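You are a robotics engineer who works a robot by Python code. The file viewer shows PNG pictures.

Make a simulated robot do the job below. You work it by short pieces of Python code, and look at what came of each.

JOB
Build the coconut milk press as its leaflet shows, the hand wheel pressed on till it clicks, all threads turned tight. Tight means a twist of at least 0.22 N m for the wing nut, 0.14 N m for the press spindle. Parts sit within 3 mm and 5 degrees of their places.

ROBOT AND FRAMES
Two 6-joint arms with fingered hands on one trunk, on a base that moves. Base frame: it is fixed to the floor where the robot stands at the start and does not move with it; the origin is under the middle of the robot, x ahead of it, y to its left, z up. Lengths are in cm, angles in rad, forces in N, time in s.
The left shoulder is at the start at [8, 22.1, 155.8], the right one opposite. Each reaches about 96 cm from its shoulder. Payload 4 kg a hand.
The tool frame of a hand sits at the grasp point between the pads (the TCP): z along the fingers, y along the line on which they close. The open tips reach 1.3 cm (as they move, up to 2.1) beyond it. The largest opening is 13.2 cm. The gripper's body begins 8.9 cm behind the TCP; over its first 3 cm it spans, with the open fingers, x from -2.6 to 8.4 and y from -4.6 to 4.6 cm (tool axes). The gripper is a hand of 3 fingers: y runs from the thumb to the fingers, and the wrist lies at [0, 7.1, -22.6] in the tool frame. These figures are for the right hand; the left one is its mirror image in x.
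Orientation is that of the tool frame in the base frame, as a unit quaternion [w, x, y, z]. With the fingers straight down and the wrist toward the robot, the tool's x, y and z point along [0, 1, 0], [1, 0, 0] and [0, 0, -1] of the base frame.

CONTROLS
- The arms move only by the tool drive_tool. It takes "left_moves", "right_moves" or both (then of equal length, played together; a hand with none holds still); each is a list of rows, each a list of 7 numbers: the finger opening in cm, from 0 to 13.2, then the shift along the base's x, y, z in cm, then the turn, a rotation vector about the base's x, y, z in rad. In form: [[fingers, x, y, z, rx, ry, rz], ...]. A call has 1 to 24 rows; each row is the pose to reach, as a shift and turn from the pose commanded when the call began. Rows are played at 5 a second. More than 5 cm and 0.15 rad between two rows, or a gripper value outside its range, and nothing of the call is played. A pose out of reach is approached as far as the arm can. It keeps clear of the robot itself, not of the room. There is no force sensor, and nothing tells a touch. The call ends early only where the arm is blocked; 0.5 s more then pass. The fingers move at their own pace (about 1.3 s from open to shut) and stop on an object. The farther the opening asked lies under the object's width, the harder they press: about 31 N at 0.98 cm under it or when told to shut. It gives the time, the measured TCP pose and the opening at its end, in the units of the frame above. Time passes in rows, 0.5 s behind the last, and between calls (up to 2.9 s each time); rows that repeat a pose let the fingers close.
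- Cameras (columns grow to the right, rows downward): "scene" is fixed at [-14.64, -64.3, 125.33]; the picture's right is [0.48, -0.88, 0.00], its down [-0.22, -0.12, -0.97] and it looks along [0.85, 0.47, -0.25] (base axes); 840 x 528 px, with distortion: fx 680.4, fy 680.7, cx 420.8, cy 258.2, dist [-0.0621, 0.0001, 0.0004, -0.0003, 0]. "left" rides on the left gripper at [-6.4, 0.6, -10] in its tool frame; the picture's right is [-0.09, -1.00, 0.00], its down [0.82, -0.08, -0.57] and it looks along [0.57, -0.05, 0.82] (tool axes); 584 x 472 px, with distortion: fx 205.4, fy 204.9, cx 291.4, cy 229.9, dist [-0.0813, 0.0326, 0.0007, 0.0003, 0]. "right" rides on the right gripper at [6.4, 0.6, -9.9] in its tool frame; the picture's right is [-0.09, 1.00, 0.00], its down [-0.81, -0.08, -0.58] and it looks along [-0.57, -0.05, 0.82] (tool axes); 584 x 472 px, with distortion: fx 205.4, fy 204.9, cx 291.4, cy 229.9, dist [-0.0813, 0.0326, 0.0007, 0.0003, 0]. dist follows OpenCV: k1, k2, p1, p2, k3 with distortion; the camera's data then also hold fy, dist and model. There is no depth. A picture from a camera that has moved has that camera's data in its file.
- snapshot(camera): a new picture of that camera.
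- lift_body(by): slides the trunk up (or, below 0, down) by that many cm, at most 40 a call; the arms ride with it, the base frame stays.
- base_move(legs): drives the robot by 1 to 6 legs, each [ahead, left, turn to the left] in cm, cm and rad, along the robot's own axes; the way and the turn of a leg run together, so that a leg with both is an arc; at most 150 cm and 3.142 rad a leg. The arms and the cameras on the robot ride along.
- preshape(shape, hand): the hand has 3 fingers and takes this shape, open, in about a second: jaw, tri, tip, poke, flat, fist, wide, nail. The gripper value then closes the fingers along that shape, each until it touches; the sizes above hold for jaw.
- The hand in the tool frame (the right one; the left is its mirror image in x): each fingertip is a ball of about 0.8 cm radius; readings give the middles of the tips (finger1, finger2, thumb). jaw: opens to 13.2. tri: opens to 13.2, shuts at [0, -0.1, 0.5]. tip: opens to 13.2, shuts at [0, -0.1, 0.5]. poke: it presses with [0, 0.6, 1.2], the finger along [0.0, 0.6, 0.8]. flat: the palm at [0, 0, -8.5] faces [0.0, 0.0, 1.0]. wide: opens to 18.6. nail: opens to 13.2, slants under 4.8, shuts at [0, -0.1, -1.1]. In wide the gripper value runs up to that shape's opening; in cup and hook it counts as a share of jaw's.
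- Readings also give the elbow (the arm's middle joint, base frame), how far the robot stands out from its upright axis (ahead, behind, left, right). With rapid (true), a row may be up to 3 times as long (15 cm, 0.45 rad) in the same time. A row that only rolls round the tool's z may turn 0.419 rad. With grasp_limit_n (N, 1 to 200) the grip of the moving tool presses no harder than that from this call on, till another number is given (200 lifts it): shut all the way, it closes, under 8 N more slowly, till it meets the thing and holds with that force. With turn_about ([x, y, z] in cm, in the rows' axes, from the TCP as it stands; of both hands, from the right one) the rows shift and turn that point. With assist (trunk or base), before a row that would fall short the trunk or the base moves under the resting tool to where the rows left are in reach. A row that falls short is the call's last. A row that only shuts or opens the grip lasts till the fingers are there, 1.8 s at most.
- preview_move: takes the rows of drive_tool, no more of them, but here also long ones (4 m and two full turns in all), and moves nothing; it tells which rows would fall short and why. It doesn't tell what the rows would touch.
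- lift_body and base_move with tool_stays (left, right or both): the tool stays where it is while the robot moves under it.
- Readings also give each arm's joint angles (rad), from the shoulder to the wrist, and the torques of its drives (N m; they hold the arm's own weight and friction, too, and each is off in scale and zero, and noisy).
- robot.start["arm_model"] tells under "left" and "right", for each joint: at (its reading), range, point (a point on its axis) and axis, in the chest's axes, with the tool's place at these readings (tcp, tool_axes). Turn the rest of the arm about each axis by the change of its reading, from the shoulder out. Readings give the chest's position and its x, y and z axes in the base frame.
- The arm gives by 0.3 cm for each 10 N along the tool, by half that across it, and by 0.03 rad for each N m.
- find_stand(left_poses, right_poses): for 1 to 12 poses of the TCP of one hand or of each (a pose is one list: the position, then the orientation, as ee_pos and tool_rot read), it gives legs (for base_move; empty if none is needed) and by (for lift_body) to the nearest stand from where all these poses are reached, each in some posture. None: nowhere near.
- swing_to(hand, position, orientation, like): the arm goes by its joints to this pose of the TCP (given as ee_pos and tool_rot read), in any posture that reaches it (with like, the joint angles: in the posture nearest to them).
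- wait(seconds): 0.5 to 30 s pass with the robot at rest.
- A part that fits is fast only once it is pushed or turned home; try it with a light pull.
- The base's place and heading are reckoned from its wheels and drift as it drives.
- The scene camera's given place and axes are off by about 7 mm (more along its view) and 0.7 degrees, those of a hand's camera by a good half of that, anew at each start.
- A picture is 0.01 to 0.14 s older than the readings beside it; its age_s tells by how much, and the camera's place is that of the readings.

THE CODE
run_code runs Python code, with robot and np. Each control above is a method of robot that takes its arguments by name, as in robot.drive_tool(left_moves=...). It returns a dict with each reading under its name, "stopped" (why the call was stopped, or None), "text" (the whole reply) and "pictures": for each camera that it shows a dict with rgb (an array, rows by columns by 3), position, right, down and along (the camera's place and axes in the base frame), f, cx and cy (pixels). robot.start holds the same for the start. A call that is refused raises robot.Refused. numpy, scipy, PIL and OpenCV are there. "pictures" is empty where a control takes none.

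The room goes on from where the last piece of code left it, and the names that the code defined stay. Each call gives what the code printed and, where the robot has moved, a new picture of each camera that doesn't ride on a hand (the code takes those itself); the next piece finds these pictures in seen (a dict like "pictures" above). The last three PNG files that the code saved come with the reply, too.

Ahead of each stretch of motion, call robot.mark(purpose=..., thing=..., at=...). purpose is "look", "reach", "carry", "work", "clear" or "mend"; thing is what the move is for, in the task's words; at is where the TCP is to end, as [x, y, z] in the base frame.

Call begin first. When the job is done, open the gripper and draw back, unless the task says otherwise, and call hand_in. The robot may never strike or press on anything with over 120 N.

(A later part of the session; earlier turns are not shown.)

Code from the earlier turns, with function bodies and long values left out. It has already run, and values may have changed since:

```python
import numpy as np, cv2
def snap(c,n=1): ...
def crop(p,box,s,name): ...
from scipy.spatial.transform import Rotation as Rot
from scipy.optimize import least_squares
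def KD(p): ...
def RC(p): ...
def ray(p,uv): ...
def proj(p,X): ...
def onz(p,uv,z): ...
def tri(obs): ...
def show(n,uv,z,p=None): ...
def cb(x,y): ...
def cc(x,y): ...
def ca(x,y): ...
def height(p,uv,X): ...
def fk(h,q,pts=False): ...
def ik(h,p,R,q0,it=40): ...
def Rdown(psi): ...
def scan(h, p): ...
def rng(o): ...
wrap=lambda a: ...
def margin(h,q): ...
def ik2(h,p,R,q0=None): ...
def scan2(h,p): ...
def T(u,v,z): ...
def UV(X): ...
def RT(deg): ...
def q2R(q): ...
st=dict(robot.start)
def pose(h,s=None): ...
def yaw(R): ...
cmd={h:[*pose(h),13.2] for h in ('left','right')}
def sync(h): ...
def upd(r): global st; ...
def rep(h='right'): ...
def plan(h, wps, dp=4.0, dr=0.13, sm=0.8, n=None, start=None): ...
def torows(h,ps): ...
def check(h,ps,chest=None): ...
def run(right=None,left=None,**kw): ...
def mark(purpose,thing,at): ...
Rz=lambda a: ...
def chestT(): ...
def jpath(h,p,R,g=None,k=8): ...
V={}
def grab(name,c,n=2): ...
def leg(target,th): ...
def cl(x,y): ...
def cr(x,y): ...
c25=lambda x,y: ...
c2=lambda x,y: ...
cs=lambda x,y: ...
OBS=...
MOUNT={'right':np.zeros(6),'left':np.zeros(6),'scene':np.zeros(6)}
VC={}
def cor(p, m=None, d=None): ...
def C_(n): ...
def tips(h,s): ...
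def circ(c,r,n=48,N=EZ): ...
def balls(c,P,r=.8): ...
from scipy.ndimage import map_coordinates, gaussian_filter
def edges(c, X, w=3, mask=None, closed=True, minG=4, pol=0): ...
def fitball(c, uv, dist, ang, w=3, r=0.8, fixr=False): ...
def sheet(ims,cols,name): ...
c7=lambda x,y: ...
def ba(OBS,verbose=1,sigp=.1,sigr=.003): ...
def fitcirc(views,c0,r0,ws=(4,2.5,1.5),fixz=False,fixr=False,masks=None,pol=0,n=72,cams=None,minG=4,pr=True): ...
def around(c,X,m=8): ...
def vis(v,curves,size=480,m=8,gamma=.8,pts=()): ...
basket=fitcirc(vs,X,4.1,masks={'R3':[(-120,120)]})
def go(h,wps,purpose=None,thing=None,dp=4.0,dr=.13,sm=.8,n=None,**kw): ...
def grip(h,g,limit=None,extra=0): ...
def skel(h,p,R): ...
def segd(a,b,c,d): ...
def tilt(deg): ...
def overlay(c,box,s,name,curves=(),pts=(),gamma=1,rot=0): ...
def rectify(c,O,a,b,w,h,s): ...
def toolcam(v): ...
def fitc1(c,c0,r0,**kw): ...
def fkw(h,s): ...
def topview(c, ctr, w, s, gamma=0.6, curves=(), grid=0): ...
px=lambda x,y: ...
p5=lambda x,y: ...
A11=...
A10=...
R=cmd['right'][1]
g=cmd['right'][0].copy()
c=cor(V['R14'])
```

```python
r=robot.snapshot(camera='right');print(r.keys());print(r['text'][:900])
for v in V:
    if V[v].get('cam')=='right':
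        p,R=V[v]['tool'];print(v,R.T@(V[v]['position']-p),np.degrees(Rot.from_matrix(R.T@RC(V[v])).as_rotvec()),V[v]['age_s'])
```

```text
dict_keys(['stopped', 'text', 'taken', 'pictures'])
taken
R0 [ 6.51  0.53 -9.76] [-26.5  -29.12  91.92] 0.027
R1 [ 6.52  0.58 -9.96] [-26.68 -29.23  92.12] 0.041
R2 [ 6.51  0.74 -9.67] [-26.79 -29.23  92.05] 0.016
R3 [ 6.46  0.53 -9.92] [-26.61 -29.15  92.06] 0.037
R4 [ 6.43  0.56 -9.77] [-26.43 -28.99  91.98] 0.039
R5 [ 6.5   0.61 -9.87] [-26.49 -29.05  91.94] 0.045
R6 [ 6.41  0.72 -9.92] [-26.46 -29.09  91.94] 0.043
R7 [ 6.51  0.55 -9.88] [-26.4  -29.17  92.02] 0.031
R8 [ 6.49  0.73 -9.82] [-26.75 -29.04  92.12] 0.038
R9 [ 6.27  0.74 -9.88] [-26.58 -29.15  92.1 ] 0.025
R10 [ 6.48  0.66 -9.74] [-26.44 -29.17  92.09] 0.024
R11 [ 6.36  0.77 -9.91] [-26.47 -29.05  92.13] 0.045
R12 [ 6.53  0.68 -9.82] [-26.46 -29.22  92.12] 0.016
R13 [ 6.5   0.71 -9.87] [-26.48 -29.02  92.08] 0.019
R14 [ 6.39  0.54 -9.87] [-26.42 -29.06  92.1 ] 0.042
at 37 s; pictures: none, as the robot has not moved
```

```python
MM={}
for h in ('right','left'):
    vs=[v for v in V if V[v].get('cam')==h]
    MM[h]=(np.mean([V[v]['tool'][1].T@(V[v]['position']-V[v]['tool'][0]) for v in vs],0),Rot.from_matrix([V[v]['tool'][1].T@RC(V[v]) for v in vs]).mean().as_matrix())
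def fuse(p):
    if p['cam']=='scene' or 'raw' in p: return
    t,M=MM[p['cam']];p['raw']=(p['position'].copy(),RC(p),p['tool'])
    Rc=RC(p)@M.T;pc=p['position']-Rc@t;pt,Rt=p['tool']
    R=Rot.from_matrix([Rc,Rt]).mean().as_matrix();x=(pc+pt)/2
    p['tool']=(x,R);p['position']=x+R@t;p['right'],p['down'],p['along']=(R@M).T
for v in V: fuse(V[v])
def grab(name,c,n=2):
    p=snap(c,n)
    if c!='scene': p['tool']=pose(c)
    p['st']=dict(st);p['cam']=c;fuse(p);V[name]=p;return p
def tipsv(v):
    p,R=V[v]['tool'];return p+np.array(V[v]['st'][V[v]['cam']+'_fingertips'])@R.T
OBS['spindle'].pop('R2')
PT=ba(OBS,verbose=0);print({k:(m[:3],np.degrees(m[3:])) for k,m in MOUNT.items()})
def holes(c,box):
    im=c['rgb'].astype(float)[box[1]:box[3],box[0]:box[2]];g=cv2.resize(im[...,0],None,fx=4,fy=4,interpolation=cv2.INTER_CUBIC)
    d=gaussian_filter(g,12)-gaussian_filter(g,3);red_=cv2.resize(im[...,0]-im[...,2],None,fx=4,fy=4)
    from scipy.ndimage import maximum_filter
    m=(d==maximum_filter(d,21))&(d>22)&(gaussian_filter(red_,10)>55);y,x=np.nonzero(m)
    return np.c_[box[0]+(x+.5)/4-.5,box[1]+(y+.5)/4-.5]
def fitholes(c,uv,z,c0):
    X=onz(c,uv,z)[:,:2];c0=np.array(c0[:2])
    def f(x):
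        r=np.linalg.norm(X-x[:2],axis=1);k=np.clip(np.round((r-x[2])/x[3]),0,3);return r-x[2]-k*x[3]
    s=least_squares(f,np.r_[c0,1.72,.57],loss='cauchy',f_scale=.04);return s.x,np.median(abs(s.fun)),len(X)
for v,box in (('R10',(243,148,345,243)),('R11',(230,150,355,266))):
    c=cor(V[v]);uv=holes(c,box)
    for z in (87.5,87.8):
        x,e,n=fitholes(c,uv,z,onz(cor(V['R10']),px(357,402),z));print(v,z,UV(np.r_[x[:2],z]),x[2:],np.round(x[2]+3*x[3],3),round(e,3),n)
tc=toolcam('R14');uv=holes(tc,(222,150,348,268))
for z in (1.2,1.5): 
    x,e,n=fitholes(tc,uv,z,[0,0]);print(z,x,np.round(x[2]+3*x[3],3),e,n)
print(UV(V['R13']['tool'][0]))
```

```text
{'right': (array([ 0.2 , -0.77, -0.64]), array([ 0.  ,  0.06, -0.05])), 'left': (array([ 0.08,  0.05, -0.08]), array([0.07, 0.07, 0.16])), 'scene': (array([ 0.04, -0.59,  0.26]), array([ 0.67,  1.12, -0.31]))}
R10 87.5 [87.35  7.1  87.5 ] [1.74 0.61] 3.573 0.009 105
R10 87.8 [87.22  7.01 87.8 ] [1.71 0.6 ] 3.504 0.009 105
R11 87.5 [87.35  7.21 87.5 ] [1.77 0.62] 3.612 0.008 68
R11 87.8 [87.19  7.09 87.8 ] [1.72 0.6 ] 3.518 0.008 68
1.2 [ 0.2  -0.15  1.76  0.6 ] 3.547 0.010553603070281636 56
1.5 [ 0.01 -0.18  1.8   0.61] 3.643 0.010746235206894439 56
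[87.39  7.15 89.01]
at 37 s; pictures: none, as the robot has not moved
```

```python
sv=np.array([.29,-.14,1.06]);R=RT(130);BC=T(72.23,43.4,91.1);tg=BC-R@sv
go('right',[(T(78,11,105),RT(135),None),(T(72,28,111),RT(144),None),(np.r_[tg[:2],111],RT(146),None),(np.r_[tg[:2],100],R,None,3),(np.r_[tg[:2],92.6],R,None,2.5)],'carry','red sieve')
grab('R15','right',4);grab('S15','scene');grab('L15','left')
c=cor(V['R15']);p,R=V['R15']['tool']
xb=fitc1(c,BC,5.78,ws=(4,2,1.5),fixr=True,mask=[(-90,75),(90,45)]);print('bowl',UV(xb[:3]),'sieve',UV(p+R@sv))
overlay(c,(140,70,440,330),4.5,'a.png',[circ(xb[:3],5.78,90),circ(p+R@sv,3.5)],gamma=.8)
```

```text
right t 41.2 uvz [72.3  43.51 92.65] yaw 130.0 err [-0.06 -0.18  0.05] roterr(deg) [-0.1  -0.06  0.01] open 0.95 q [-0.89  0.71  0.    0.84 -0.69 -1.67 -1.41]
bowl [72.15 43.59 90.94] sieve [72.26 43.27 91.51]
at 41 s; pictures: scene, a.png
```

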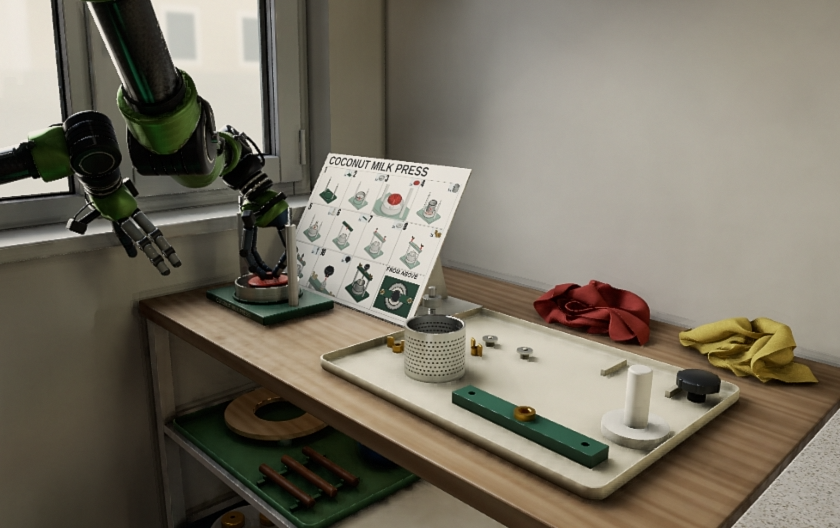

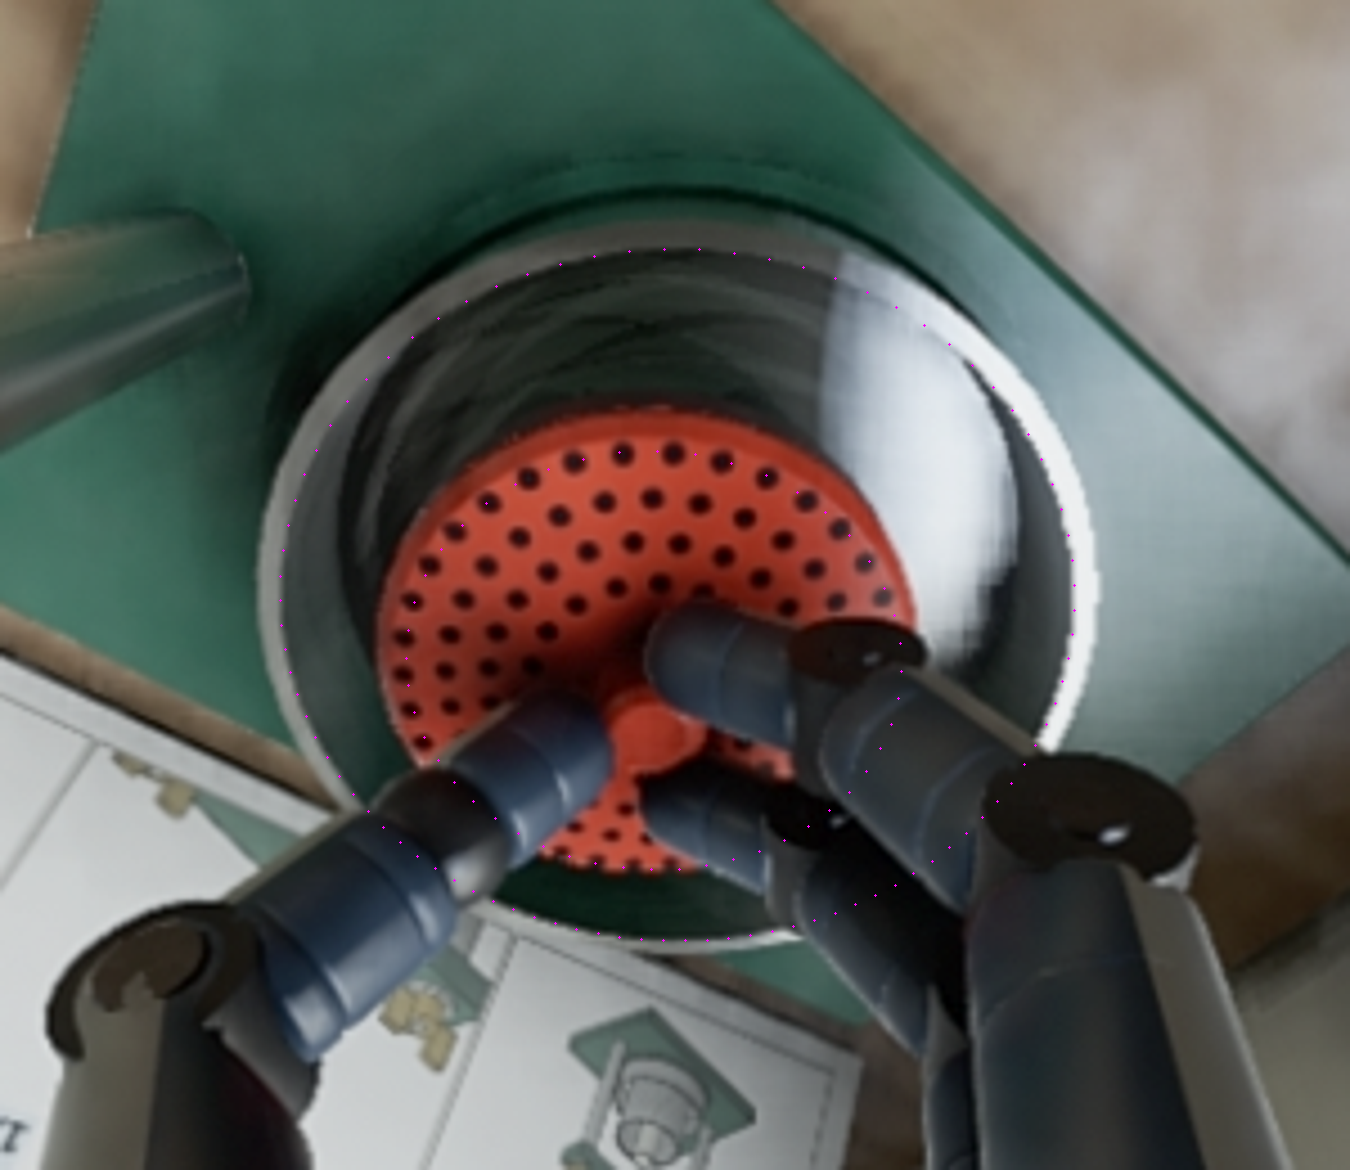

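```python
def sievecheck(name):
    grab(name,'right',3);c=cor(V[name]);p,R=V[name]['tool']
    xb=fitc1(c,T(72.15,43.59,90.94),5.78,ws=(4,2,1.5),fixr=True,mask=[(-90,85),(90,15)])
    tc=toolcam(name);x,e,n=fitholes(tc,holes(tc,(222,150,348,268)),1.06,[.29,-.14])
    s=p+R@np.r_[x[:2],1.06];print('bowl',UV(xb[:3]),'sieve',UV(s),x,round(x[2]+3*x[3],3),'diff',UV(xb[:3]-s),st['right_joint torques']);return xb[:3]-s
g=cmd['right'][0]+T(-.11,.32,0);g[2]=91.55
go('right',[(g,None,None,.6)],'carry','red sieve',sm=.4)
d=sievecheck('R16')
```

```text
right t 42.2 uvz [72.31 43.89 91.47] yaw 130.0 err [ 0.05 -0.12 -0.08] roterr(deg) [-0.1  -0.06  0.01] open 0.95 q [-0.9   0.72  0.    0.78 -0.69 -1.64 -1.38]
bowl [72.24 43.55 90.87] sieve [72.26 43.53 90.41] [ 0.28 -0.18  1.73  0.59] 3.483 diff [-0.02  0.02  0.46] [0.26, 22.24, -0.37, 8.4, -0.48, -0.2, 0.04]
at 42 s; pictures: scene
```

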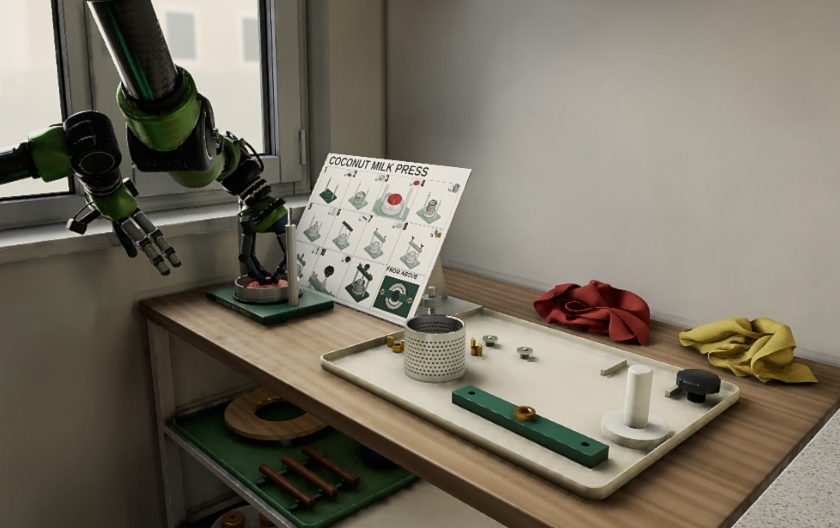

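```python
g=cmd['right'][0].copy();g[2]=90.4
go('right',[(g,None,None,.5)],'carry','red sieve',sm=.4)
d=sievecheck('R17');print(st['right_fingertips'])
c=cor(V['R17']);overlay(c,(140,70,440,330),4,'a.png',gamma=.8)
```

```text
right t 43.2 uvz [72.14 43.95 90.93] yaw 130.0 err [-0.11 -0.06  0.53] roterr(deg) [-0.09 -0.31  0.01] open 0.91 q [-0.9   0.74  0.    0.73 -0.69 -1.62 -1.36]
bowl [72.26 43.64 90.95] sieve [72.12 43.56 89.89] [ 0.29 -0.18  1.72  0.58] 3.468 diff [0.14 0.07 1.06] [0.28, 16.05, 0.1, 5.07, 0.27, 0.65, 0.15]
[[1.21, 0.65, 0.48], [-1.17, 0.22, 0.36], [0.05, -1.66, 0.26]]
at 43 s; pictures: scene, a.png
```

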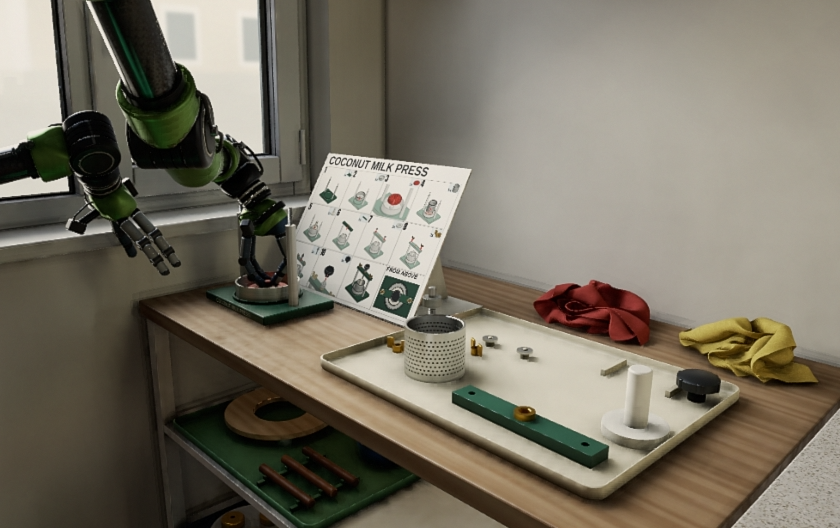

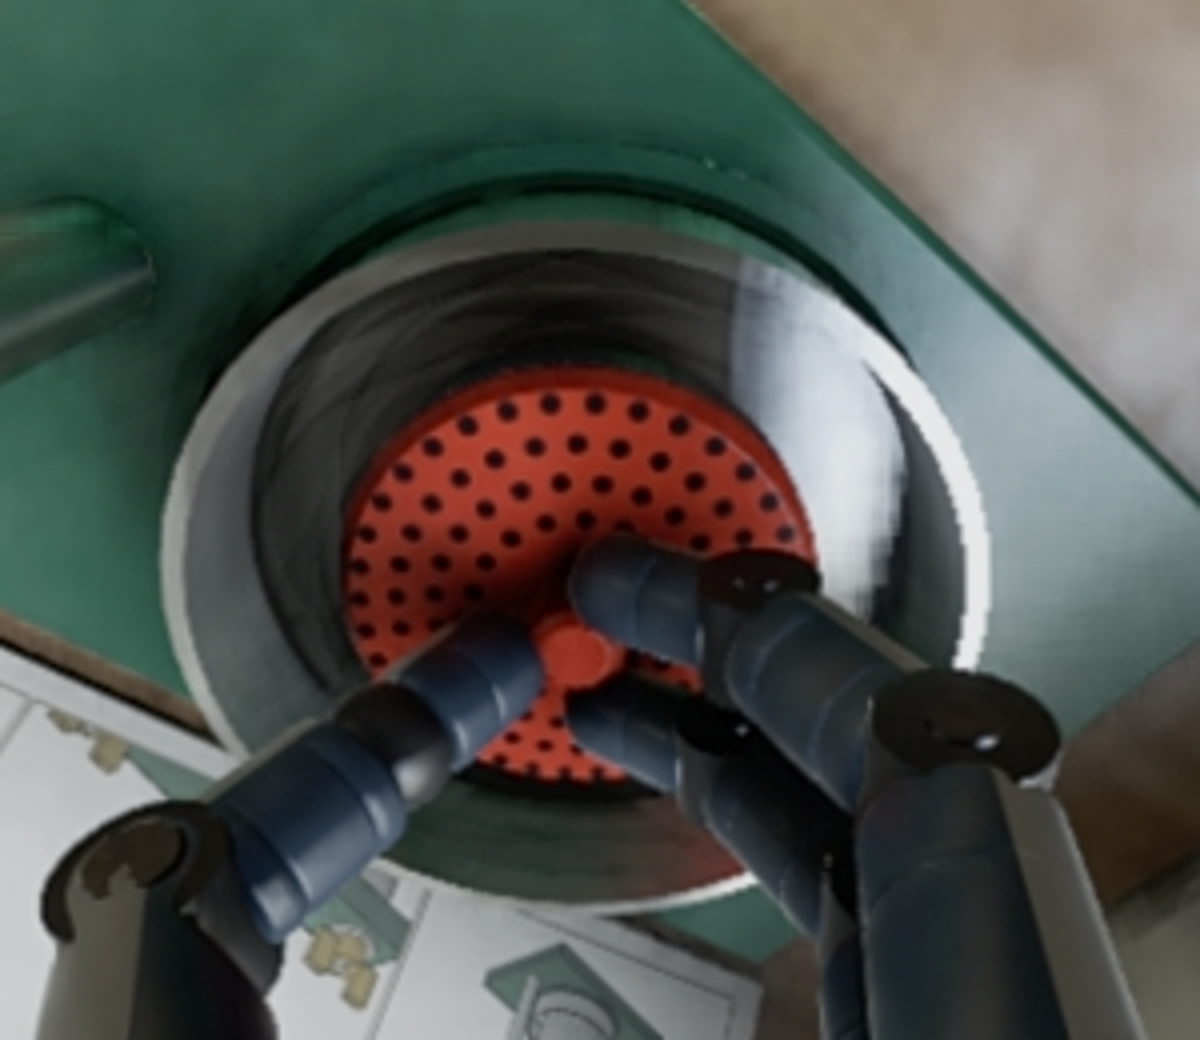

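```python
tc=toolcam('R6')
xi=fitc1(tc,np.array([0,0,-.75]),5.78,ws=(3,2),fixr=True,mask=[(-90,60),(90,50)]);print('rim',xi)
xf=fitc1(tc,np.array([0,.1,1.9]),5.78,ws=(4,2),fixr=True,mask=[(90,110)]);print('floor',xf)
tc=toolcam('R8')
xi=fitc1(tc,np.array([0,0,-.75]),5.78,ws=(3,2),fixr=True,mask=[(-90,60),(90,50)]);print('rim',xi)
xf=fitc1(tc,np.array([0,.1,1.9]),5.78,ws=(4,2),fixr=True,mask=[(90,110)]);print('floor',xf)
p,R=V['R14']['tool'];s=p+R@sv
ims=[vis('S14',[circ(s,3.85),circ(s-[0,0,1.3],3.85)],600,m=6),vis(cor(V['R9']),[circ(T(72.2,43.55,89.05),1.15),circ(T(72.2,43.55,88.3),1.15)],600)]
grab('L17','left',3);VC['L17']=VC['L7'];grab('S17','scene',3)
ims+=[overlay(C_('L17'),(205,200,295,290),6.66,None,gamma=.8,rot=180),overlay(C_('S17'),(225,235,305,315),7.5,None,gamma=.7)]
sheet(ims,2,'a.png')
```

```text
rim [ 0.08  0.15 -0.63  5.78]
floor [-0.05  0.1   1.91  5.78]
rim [ 0.05  0.1  -0.6   5.78]
floor [0.07 0.09 1.96 5.78]
at 43 s; pictures: a.png
```

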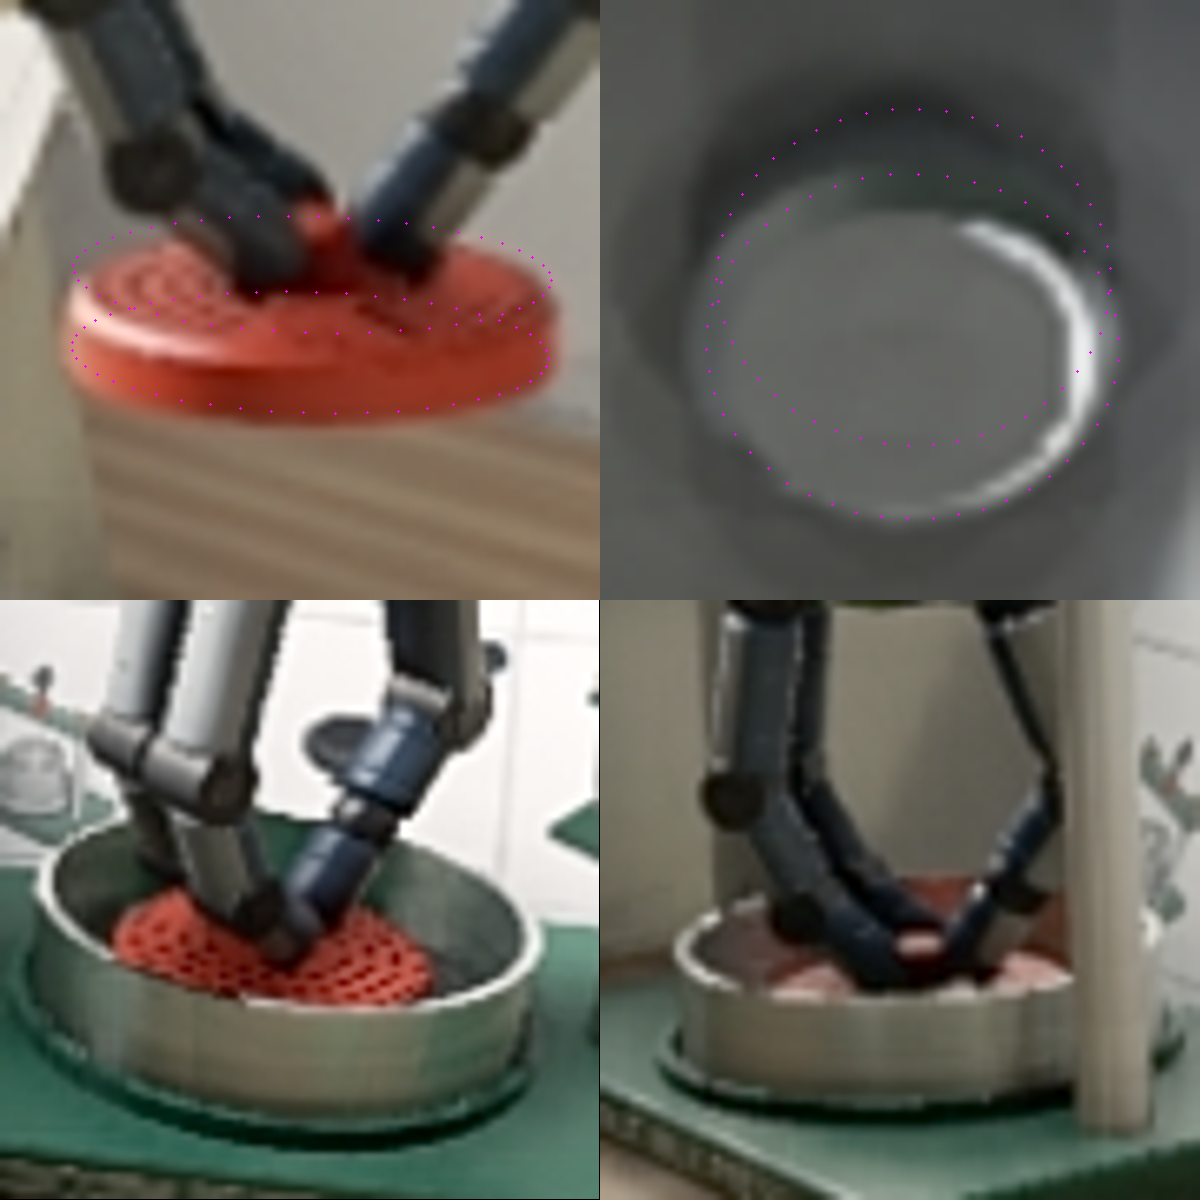

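```python
p0=cmd['right'][0]+[0,0,.9];R=cmd['right'][1]
mark('clear','red sieve',p0+[0,0,2])
run(right=[(cmd['right'][0]+[0,0,.4],R,1.8),(p0,R,3.2),(p0+[0,0,.8],R,4.5),(p0+[0,0,2],R,5.5)]);rep()
grab('R18','right',3);c=cor(V['R18'])
xb=fitc1(c,T(72.2,43.59,90.94),5.78,ws=(4,2,1.5),fixr=True,mask=[(-90,75),(90,45)]);print('bowl',UV(xb[:3]))
uv=holes(c,(222,130,360,268))
for z in (89.5,89.8):
    x,e,n=fitholes(c,uv,z,xb);print(z,UV(np.r_[x[:2],z]),x[2:],np.round(x[2]+3*x[3],3),round(e,3),n)
overlay(c,(160,70,420,300),5,'a.png',[circ(xb[:3],5.78,90),circ(xb[:3]-[0,0,2.55],3.9)],gamma=.7)
```

```text
right t 44.6 uvz [72.34 43.89 93.11] yaw 130.0 err [ 0.09 -0.12 -0.19] roterr(deg) [-0.1  -0.06  0.01] open 5.5 q [-0.89  0.71  0.    0.85 -0.69 -1.68 -1.42]
bowl [72.3  43.64 90.87]
89.5 [72.35 43.63 89.5 ] [1.75 0.61] 3.568 0.006 105
89.8 [72.21 43.55 89.8 ] [1.71 0.59] 3.489 0.006 105
at 45 s; pictures: scene, a.png
```

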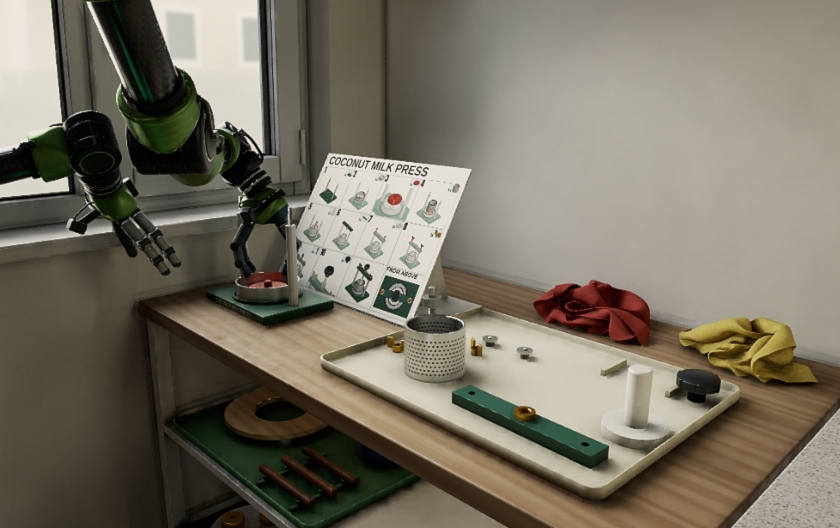

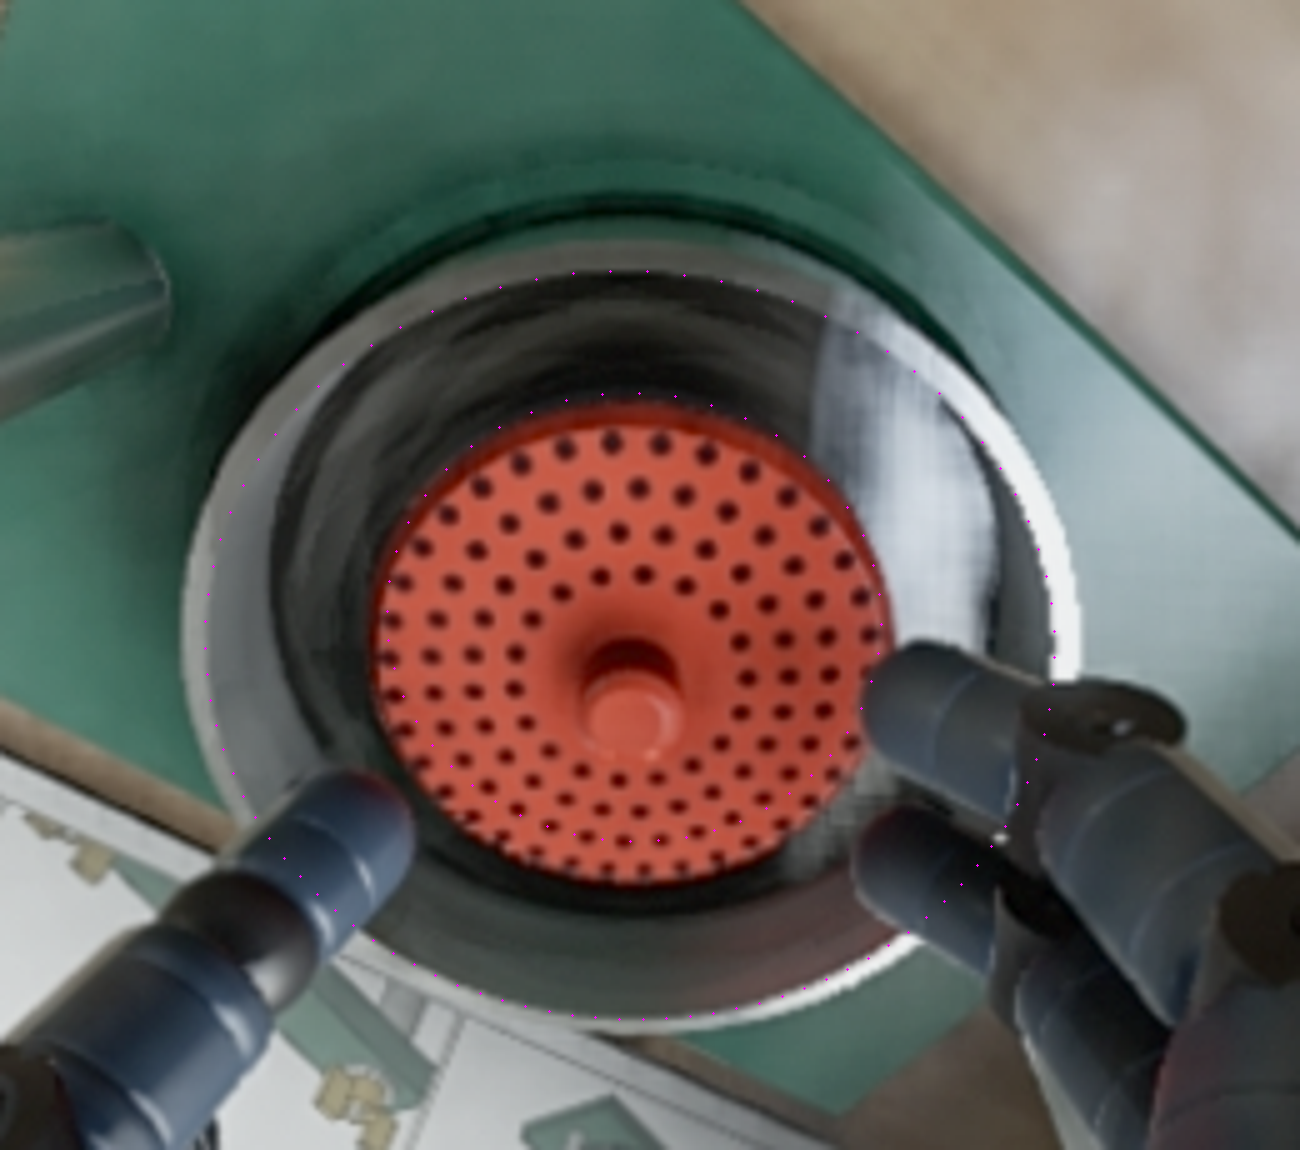

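```python
SV=T(72.24,43.57,89.76)
basket=fitcirc(['R2','R3','S2'],basket[:3],basket[3],ws=(2,1.5),masks={'R3':[(-120,120)]})
p0=cmd['right'][0].copy()
go('right',[(np.r_[p0[:2],100],None,5.5),(np.r_[p0[:2],109.5],RT(146),6),(T(72,28,109.5),RT(144),8),(np.r_[basket[:2],103]+T(0,4,0),RT(135),10.8),(np.r_[basket[:2],100],RT(132),10.8),(np.r_[basket[:2],96.3],RT(132),10.8,2.5)],'reach','basket')
grab('R19','right',3);c=cor(V['R19'])
x=fitc1(c,basket[:3],basket[3],ws=(4,2,1.5),fixz=True);print(UV(x[:3]),x[3],UV(V['R19']['tool'][0]))
overlay(c,(0,0,584,472),2.3,'a.png',[circ(x[:3],x[3])]+balls(c,tipsv('R19')),[PT[k] for k in PT],gamma=.8)
```

```text
circle uvz [72.27 -0.9  93.58] r 4.02 med 0.18 [72, 51, 72]
right t 49.4 uvz [72.18 -1.09 96.2 ] yaw 132.1 err [-0.09 -0.19 -0.1 ] roterr(deg) [ 0.11 -0.2   0.13] open 10.87 q [-0.08  0.05  0.    1.93 -0.53 -1.51 -2.33]
[72.21 -0.91 93.58] 4.028672937182309 [72.23 -1.03 96.18]
at 49 s; pictures: scene, a.png
```

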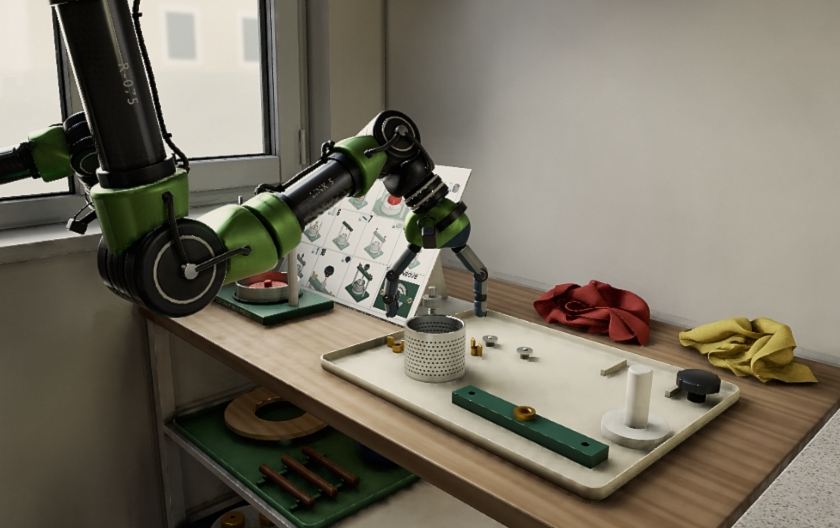

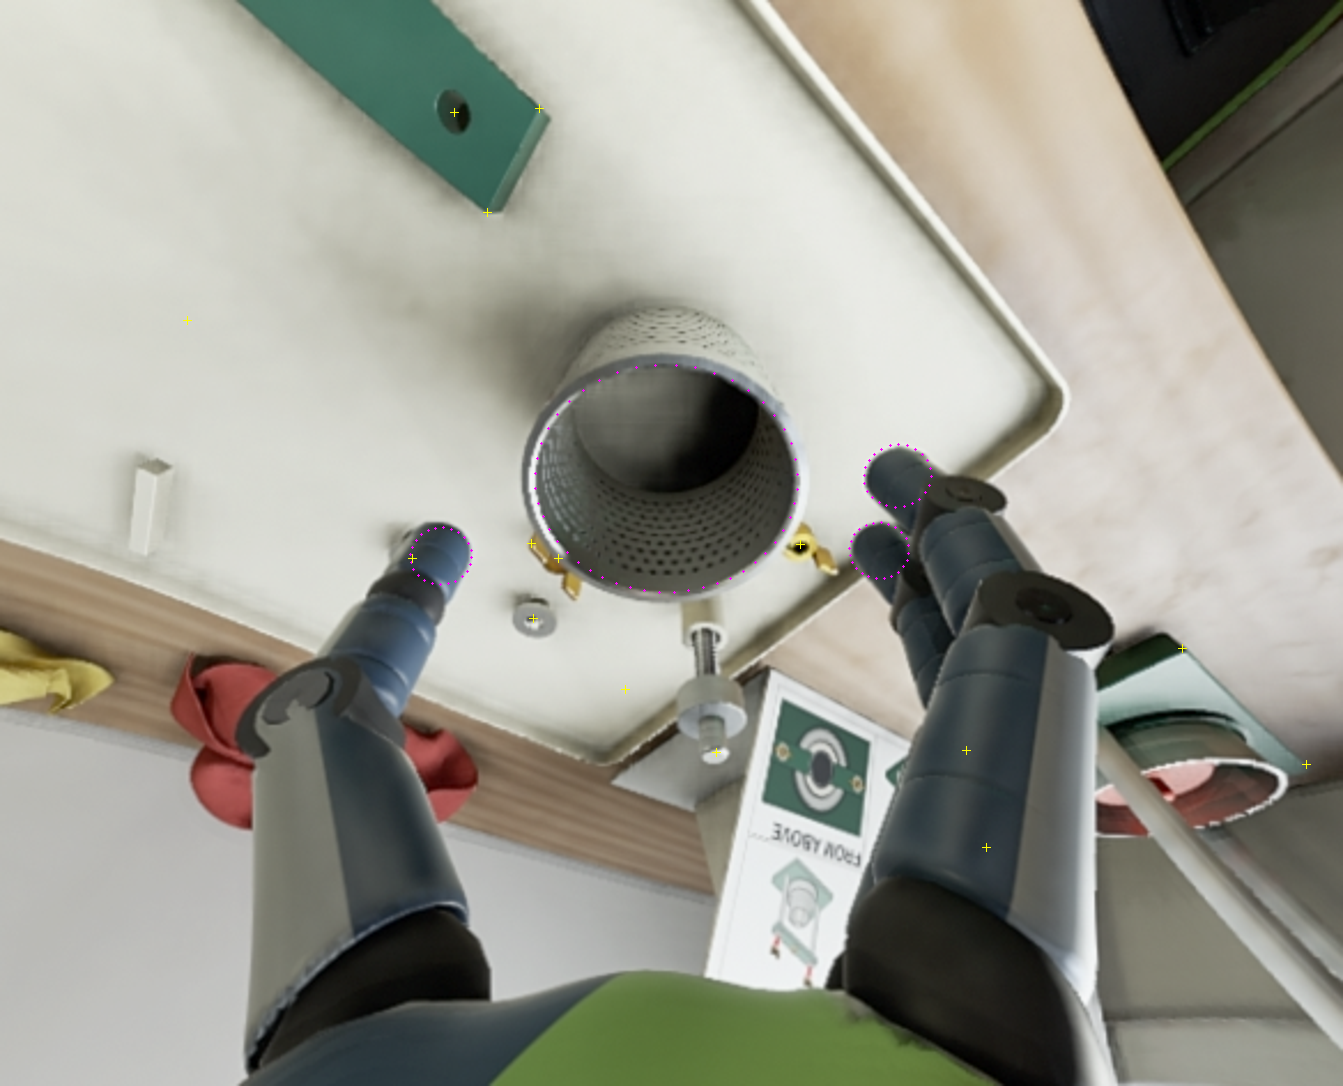

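```python
g=cmd['right'][0]+T(-.02,.1,0);g[2]=92.2;R=cmd['right'][1]
ps=plan('right',[(g,None,10.2,2.0)],sm=.5)+[(g,R,7.2),(g,R,7.2),(g,R,7.2)]
mark('reach','basket',g)
run(right=ps,grasp_limit_n=15);rep();print(st['right_fingertips'])
grab('R20','right',2);tc=toolcam('R20')
zt=V['R20']['tool'][0][2]-93.58
bk=fitc1(tc,np.array([0,0,zt]),4.03,ws=(5,2,1.5),fixr=True,mask=[(-90,60),(90,50)]);print(zt,bk)
overlay(tc,(140,110,440,370),4,'a.png',[circ(bk[:3],4.03),circ(bk[:3]+[0,0,7.05],4.03),circ(bk[:3]+[0,0,7.05],4.33)],gamma=.8)
```

```text
right t 51.9 uvz [72.22 -0.91 92.08] yaw 132.1 err [-0.03 -0.11 -0.12] roterr(deg) [ 0.21 -0.14  0.13] open 7.92 q [-0.08  0.03  0.    1.84 -0.54 -1.41 -2.27]
[[1.2, 4.94, 0.49], [-1.15, 4.81, 0.46], [0.02, -4.96, 0.4]]
-1.4324487176780423 [ 0.08  0.   -1.62  4.03]
at 52 s; pictures: scene, a.png
```

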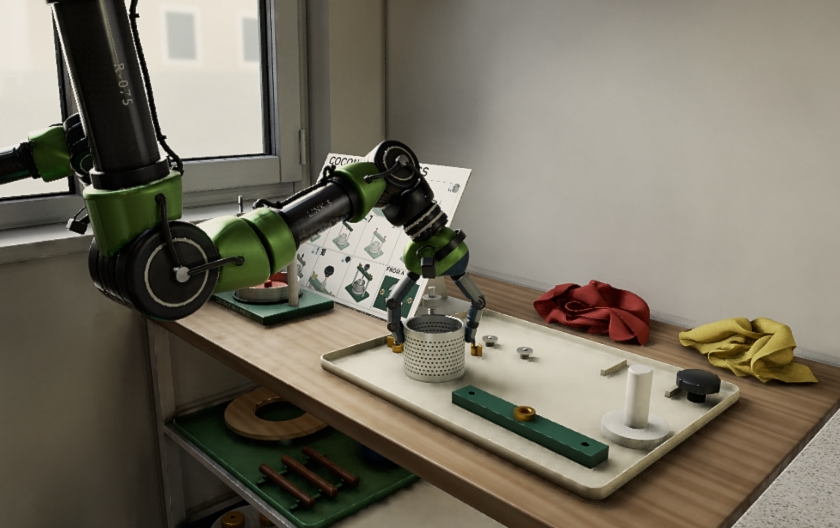

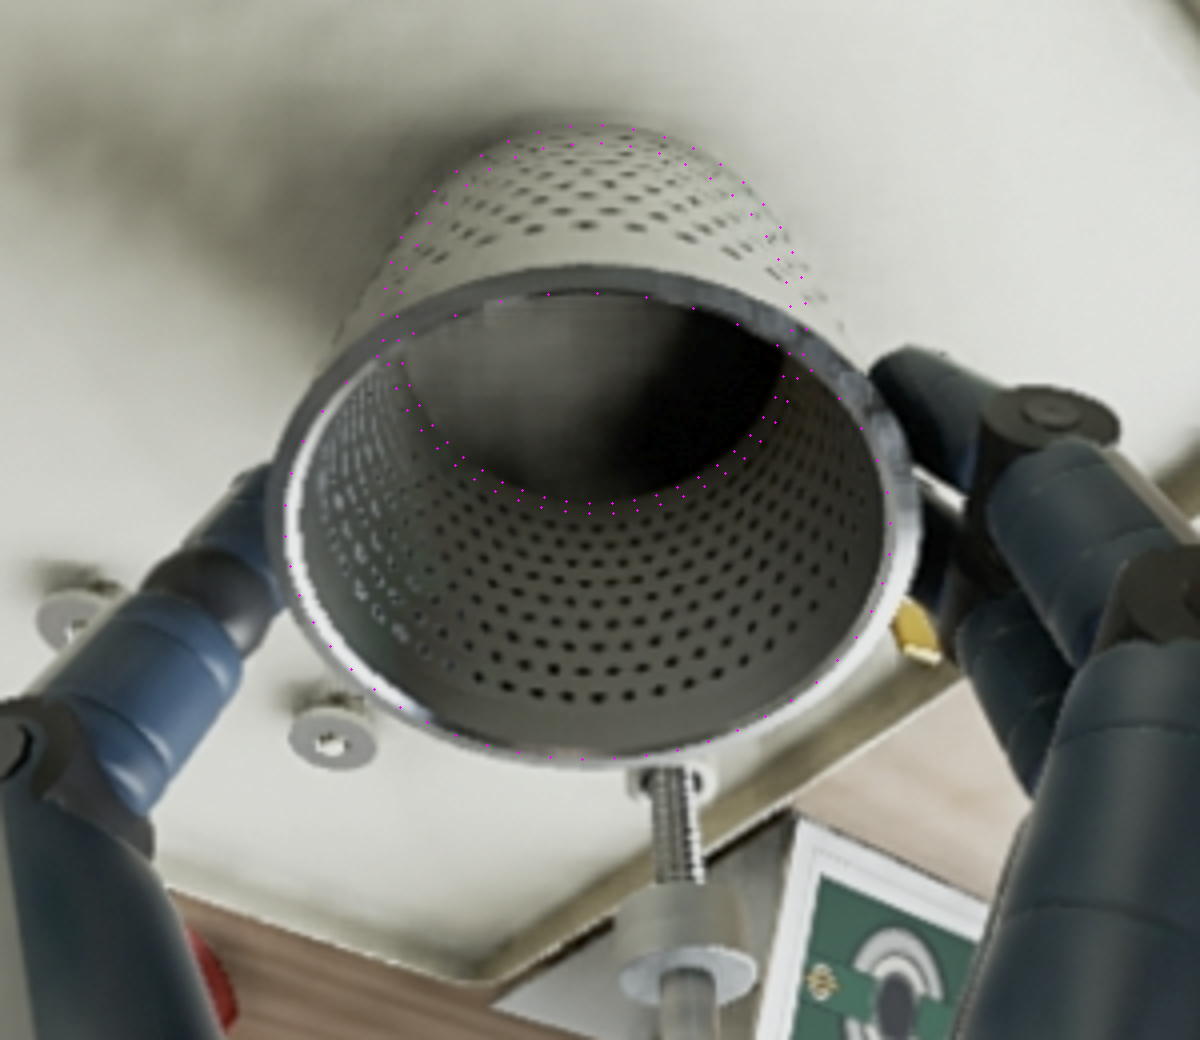

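```python
p0=cmd['right'][0].copy();R=RT(130);tg=SV-R@[.08,0,0]
go('right',[(p0+[0,0,3],None,None,1.5),(p0+T(-.5,1,8),RT(134),None),(T(71,14,109),RT(146),None),(T(71.5,27,113.2),RT(152),None),(np.r_[tg[:2],113.2],RT(152),None),(np.r_[tg[:2],104],RT(138),None,3),(np.r_[tg[:2],99],R,None,2.5),(np.r_[tg[:2],96.3],R,None,2)],'carry','basket')
grab('R21','right',4);grab('S21','scene');grab('L21','left');VC['L21']=VC['L7']
tc=toolcam('R21');overlay(tc,(140,70,440,370),4,'a.png',[circ(bk[:3],4.03),circ(bk[:3]+[0,0,7.05],4.03),circ(bk[:3]+[0,0,7.05],4.33)],gamma=.6)
print(st['right_fingertips'],st['right_joint torques'])
```

```text
right t 57.0 uvz [72.14 43.43 96.2 ] yaw 129.9 err [-0.16 -0.19 -0.1 ] roterr(deg) [-0.06  0.1  -0.1 ] open 7.91 q [-0.89  0.69  0.    0.98 -0.7  -1.77 -1.49]
[[1.24, 4.81, 0.57], [-1.15, 4.81, 0.46], [0.02, -4.96, 0.4]] [0.89, 23.03, 0.17, 8.64, -0.63, -0.18, -0.13]
at 57 s; pictures: scene, a.png
```

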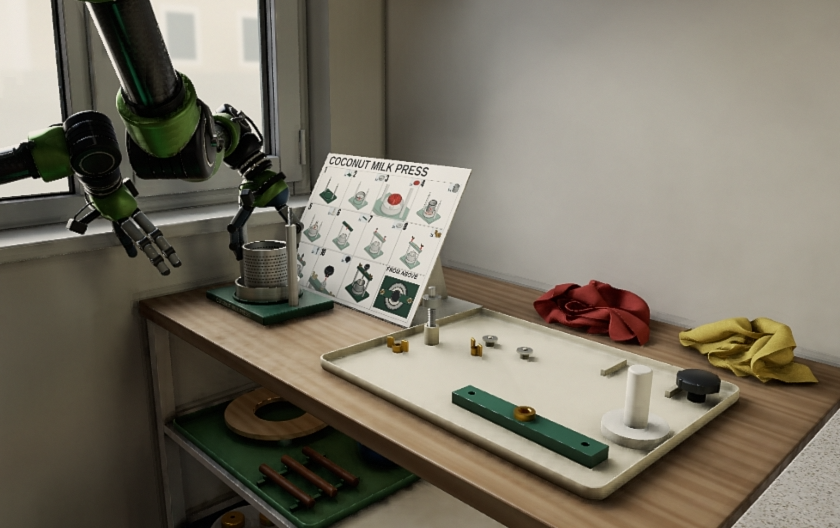

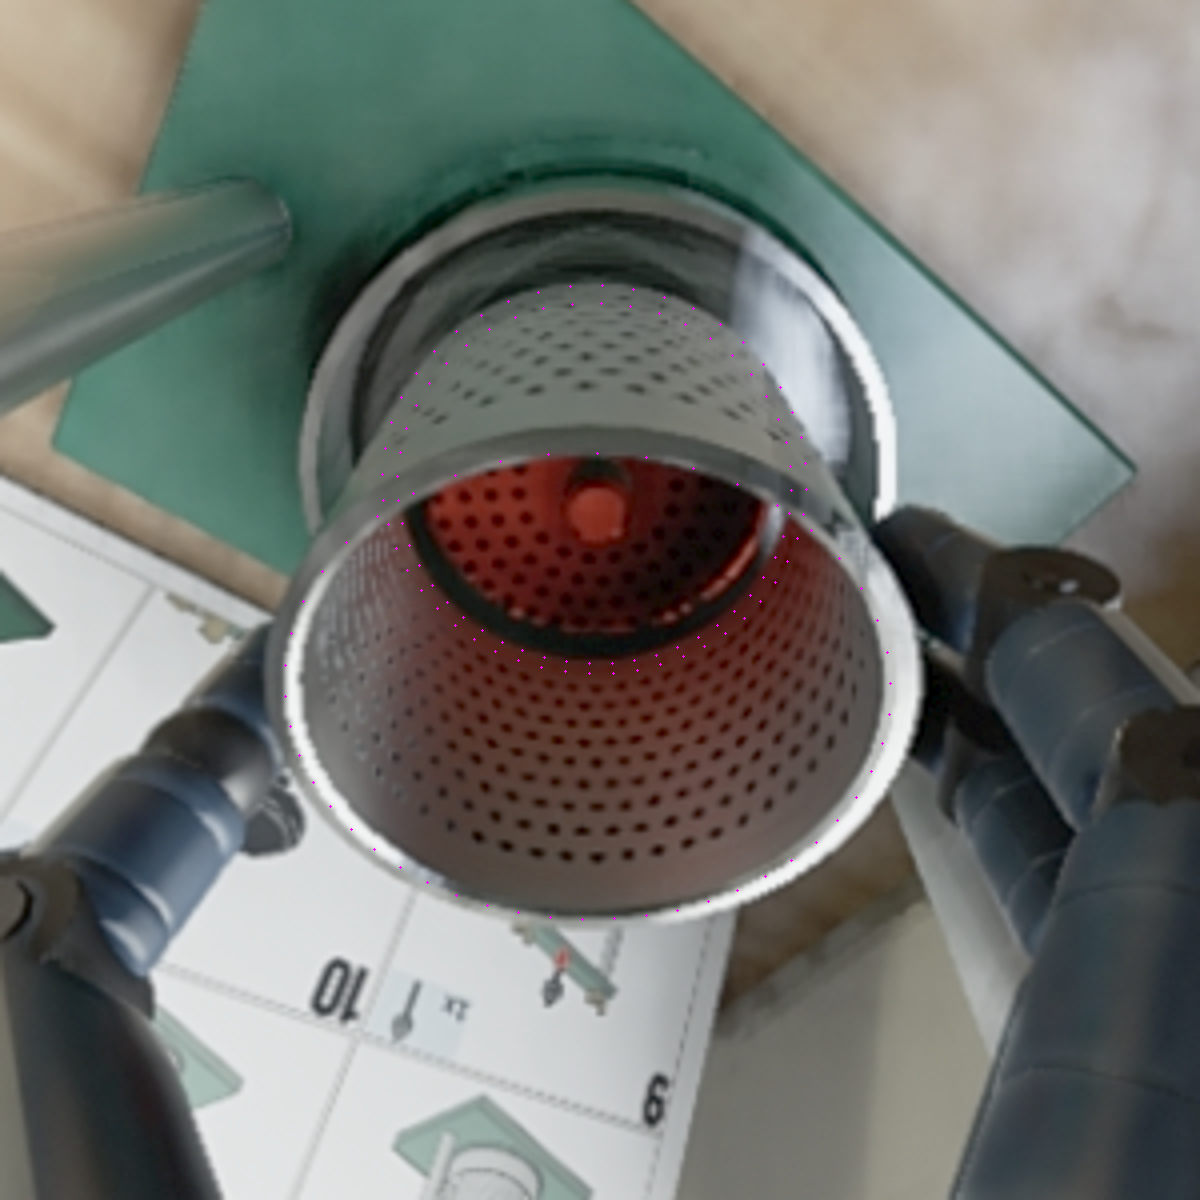

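```python
def baskcheck(name):
    c=cor(V[name]);p,R=V[name]['tool'];tc=toolcam(name)
    xb=fitc1(c,T(72.2,43.59,90.9),5.78,ws=(4,2,1.5),fixr=True,fixz=True,mask=[(-90,85)])
    b1=fitc1(tc,bk[:3]+[0,0,7.05],3.95,ws=(2,1.5),fixz=True,fixr=True,mask=[(90,75)])
    b2=fitc1(tc,bk[:3]+[0,0,7.05],4.35,ws=(2,1.5),fixz=True,fixr=True,mask=[(-90,45)])
    k=fitc1(c,SV+[0,0,1.05],.68,ws=(3,1.5),fixz=True,fixr=True)
    print('bowl',UV(xb[:3]),'knob',UV(k[:3]),'inner',b1,UV(p+R@b1[:3]),'outer',b2,UV(p+R@b2[:3]))
    return xb,b1,b2,k
xb,b1,b2,k=baskcheck('R21');c=cor(V['R21']);p,R=V['R21']['tool']
overlay(c,(205,105,375,250),8,'a.png',[circ(xb[:3],5.78,90),circ(p+R@b1[:3],3.95,60),circ(p+R@b2[:3],4.35,60),circ(k[:3],.68,20),circ(np.r_[xb[:2],89.6],3.85)],gamma=.5)
```

```text
bowl [72.29 43.62 90.9 ] knob [72.2  43.71 90.81] inner [ 0.1  -0.05  5.43  3.95] [72.19 43.4  90.79] outer [ 0.11 -0.01  5.43  4.35] [72.16 43.42 90.79]
at 57 s; pictures: a.png
```

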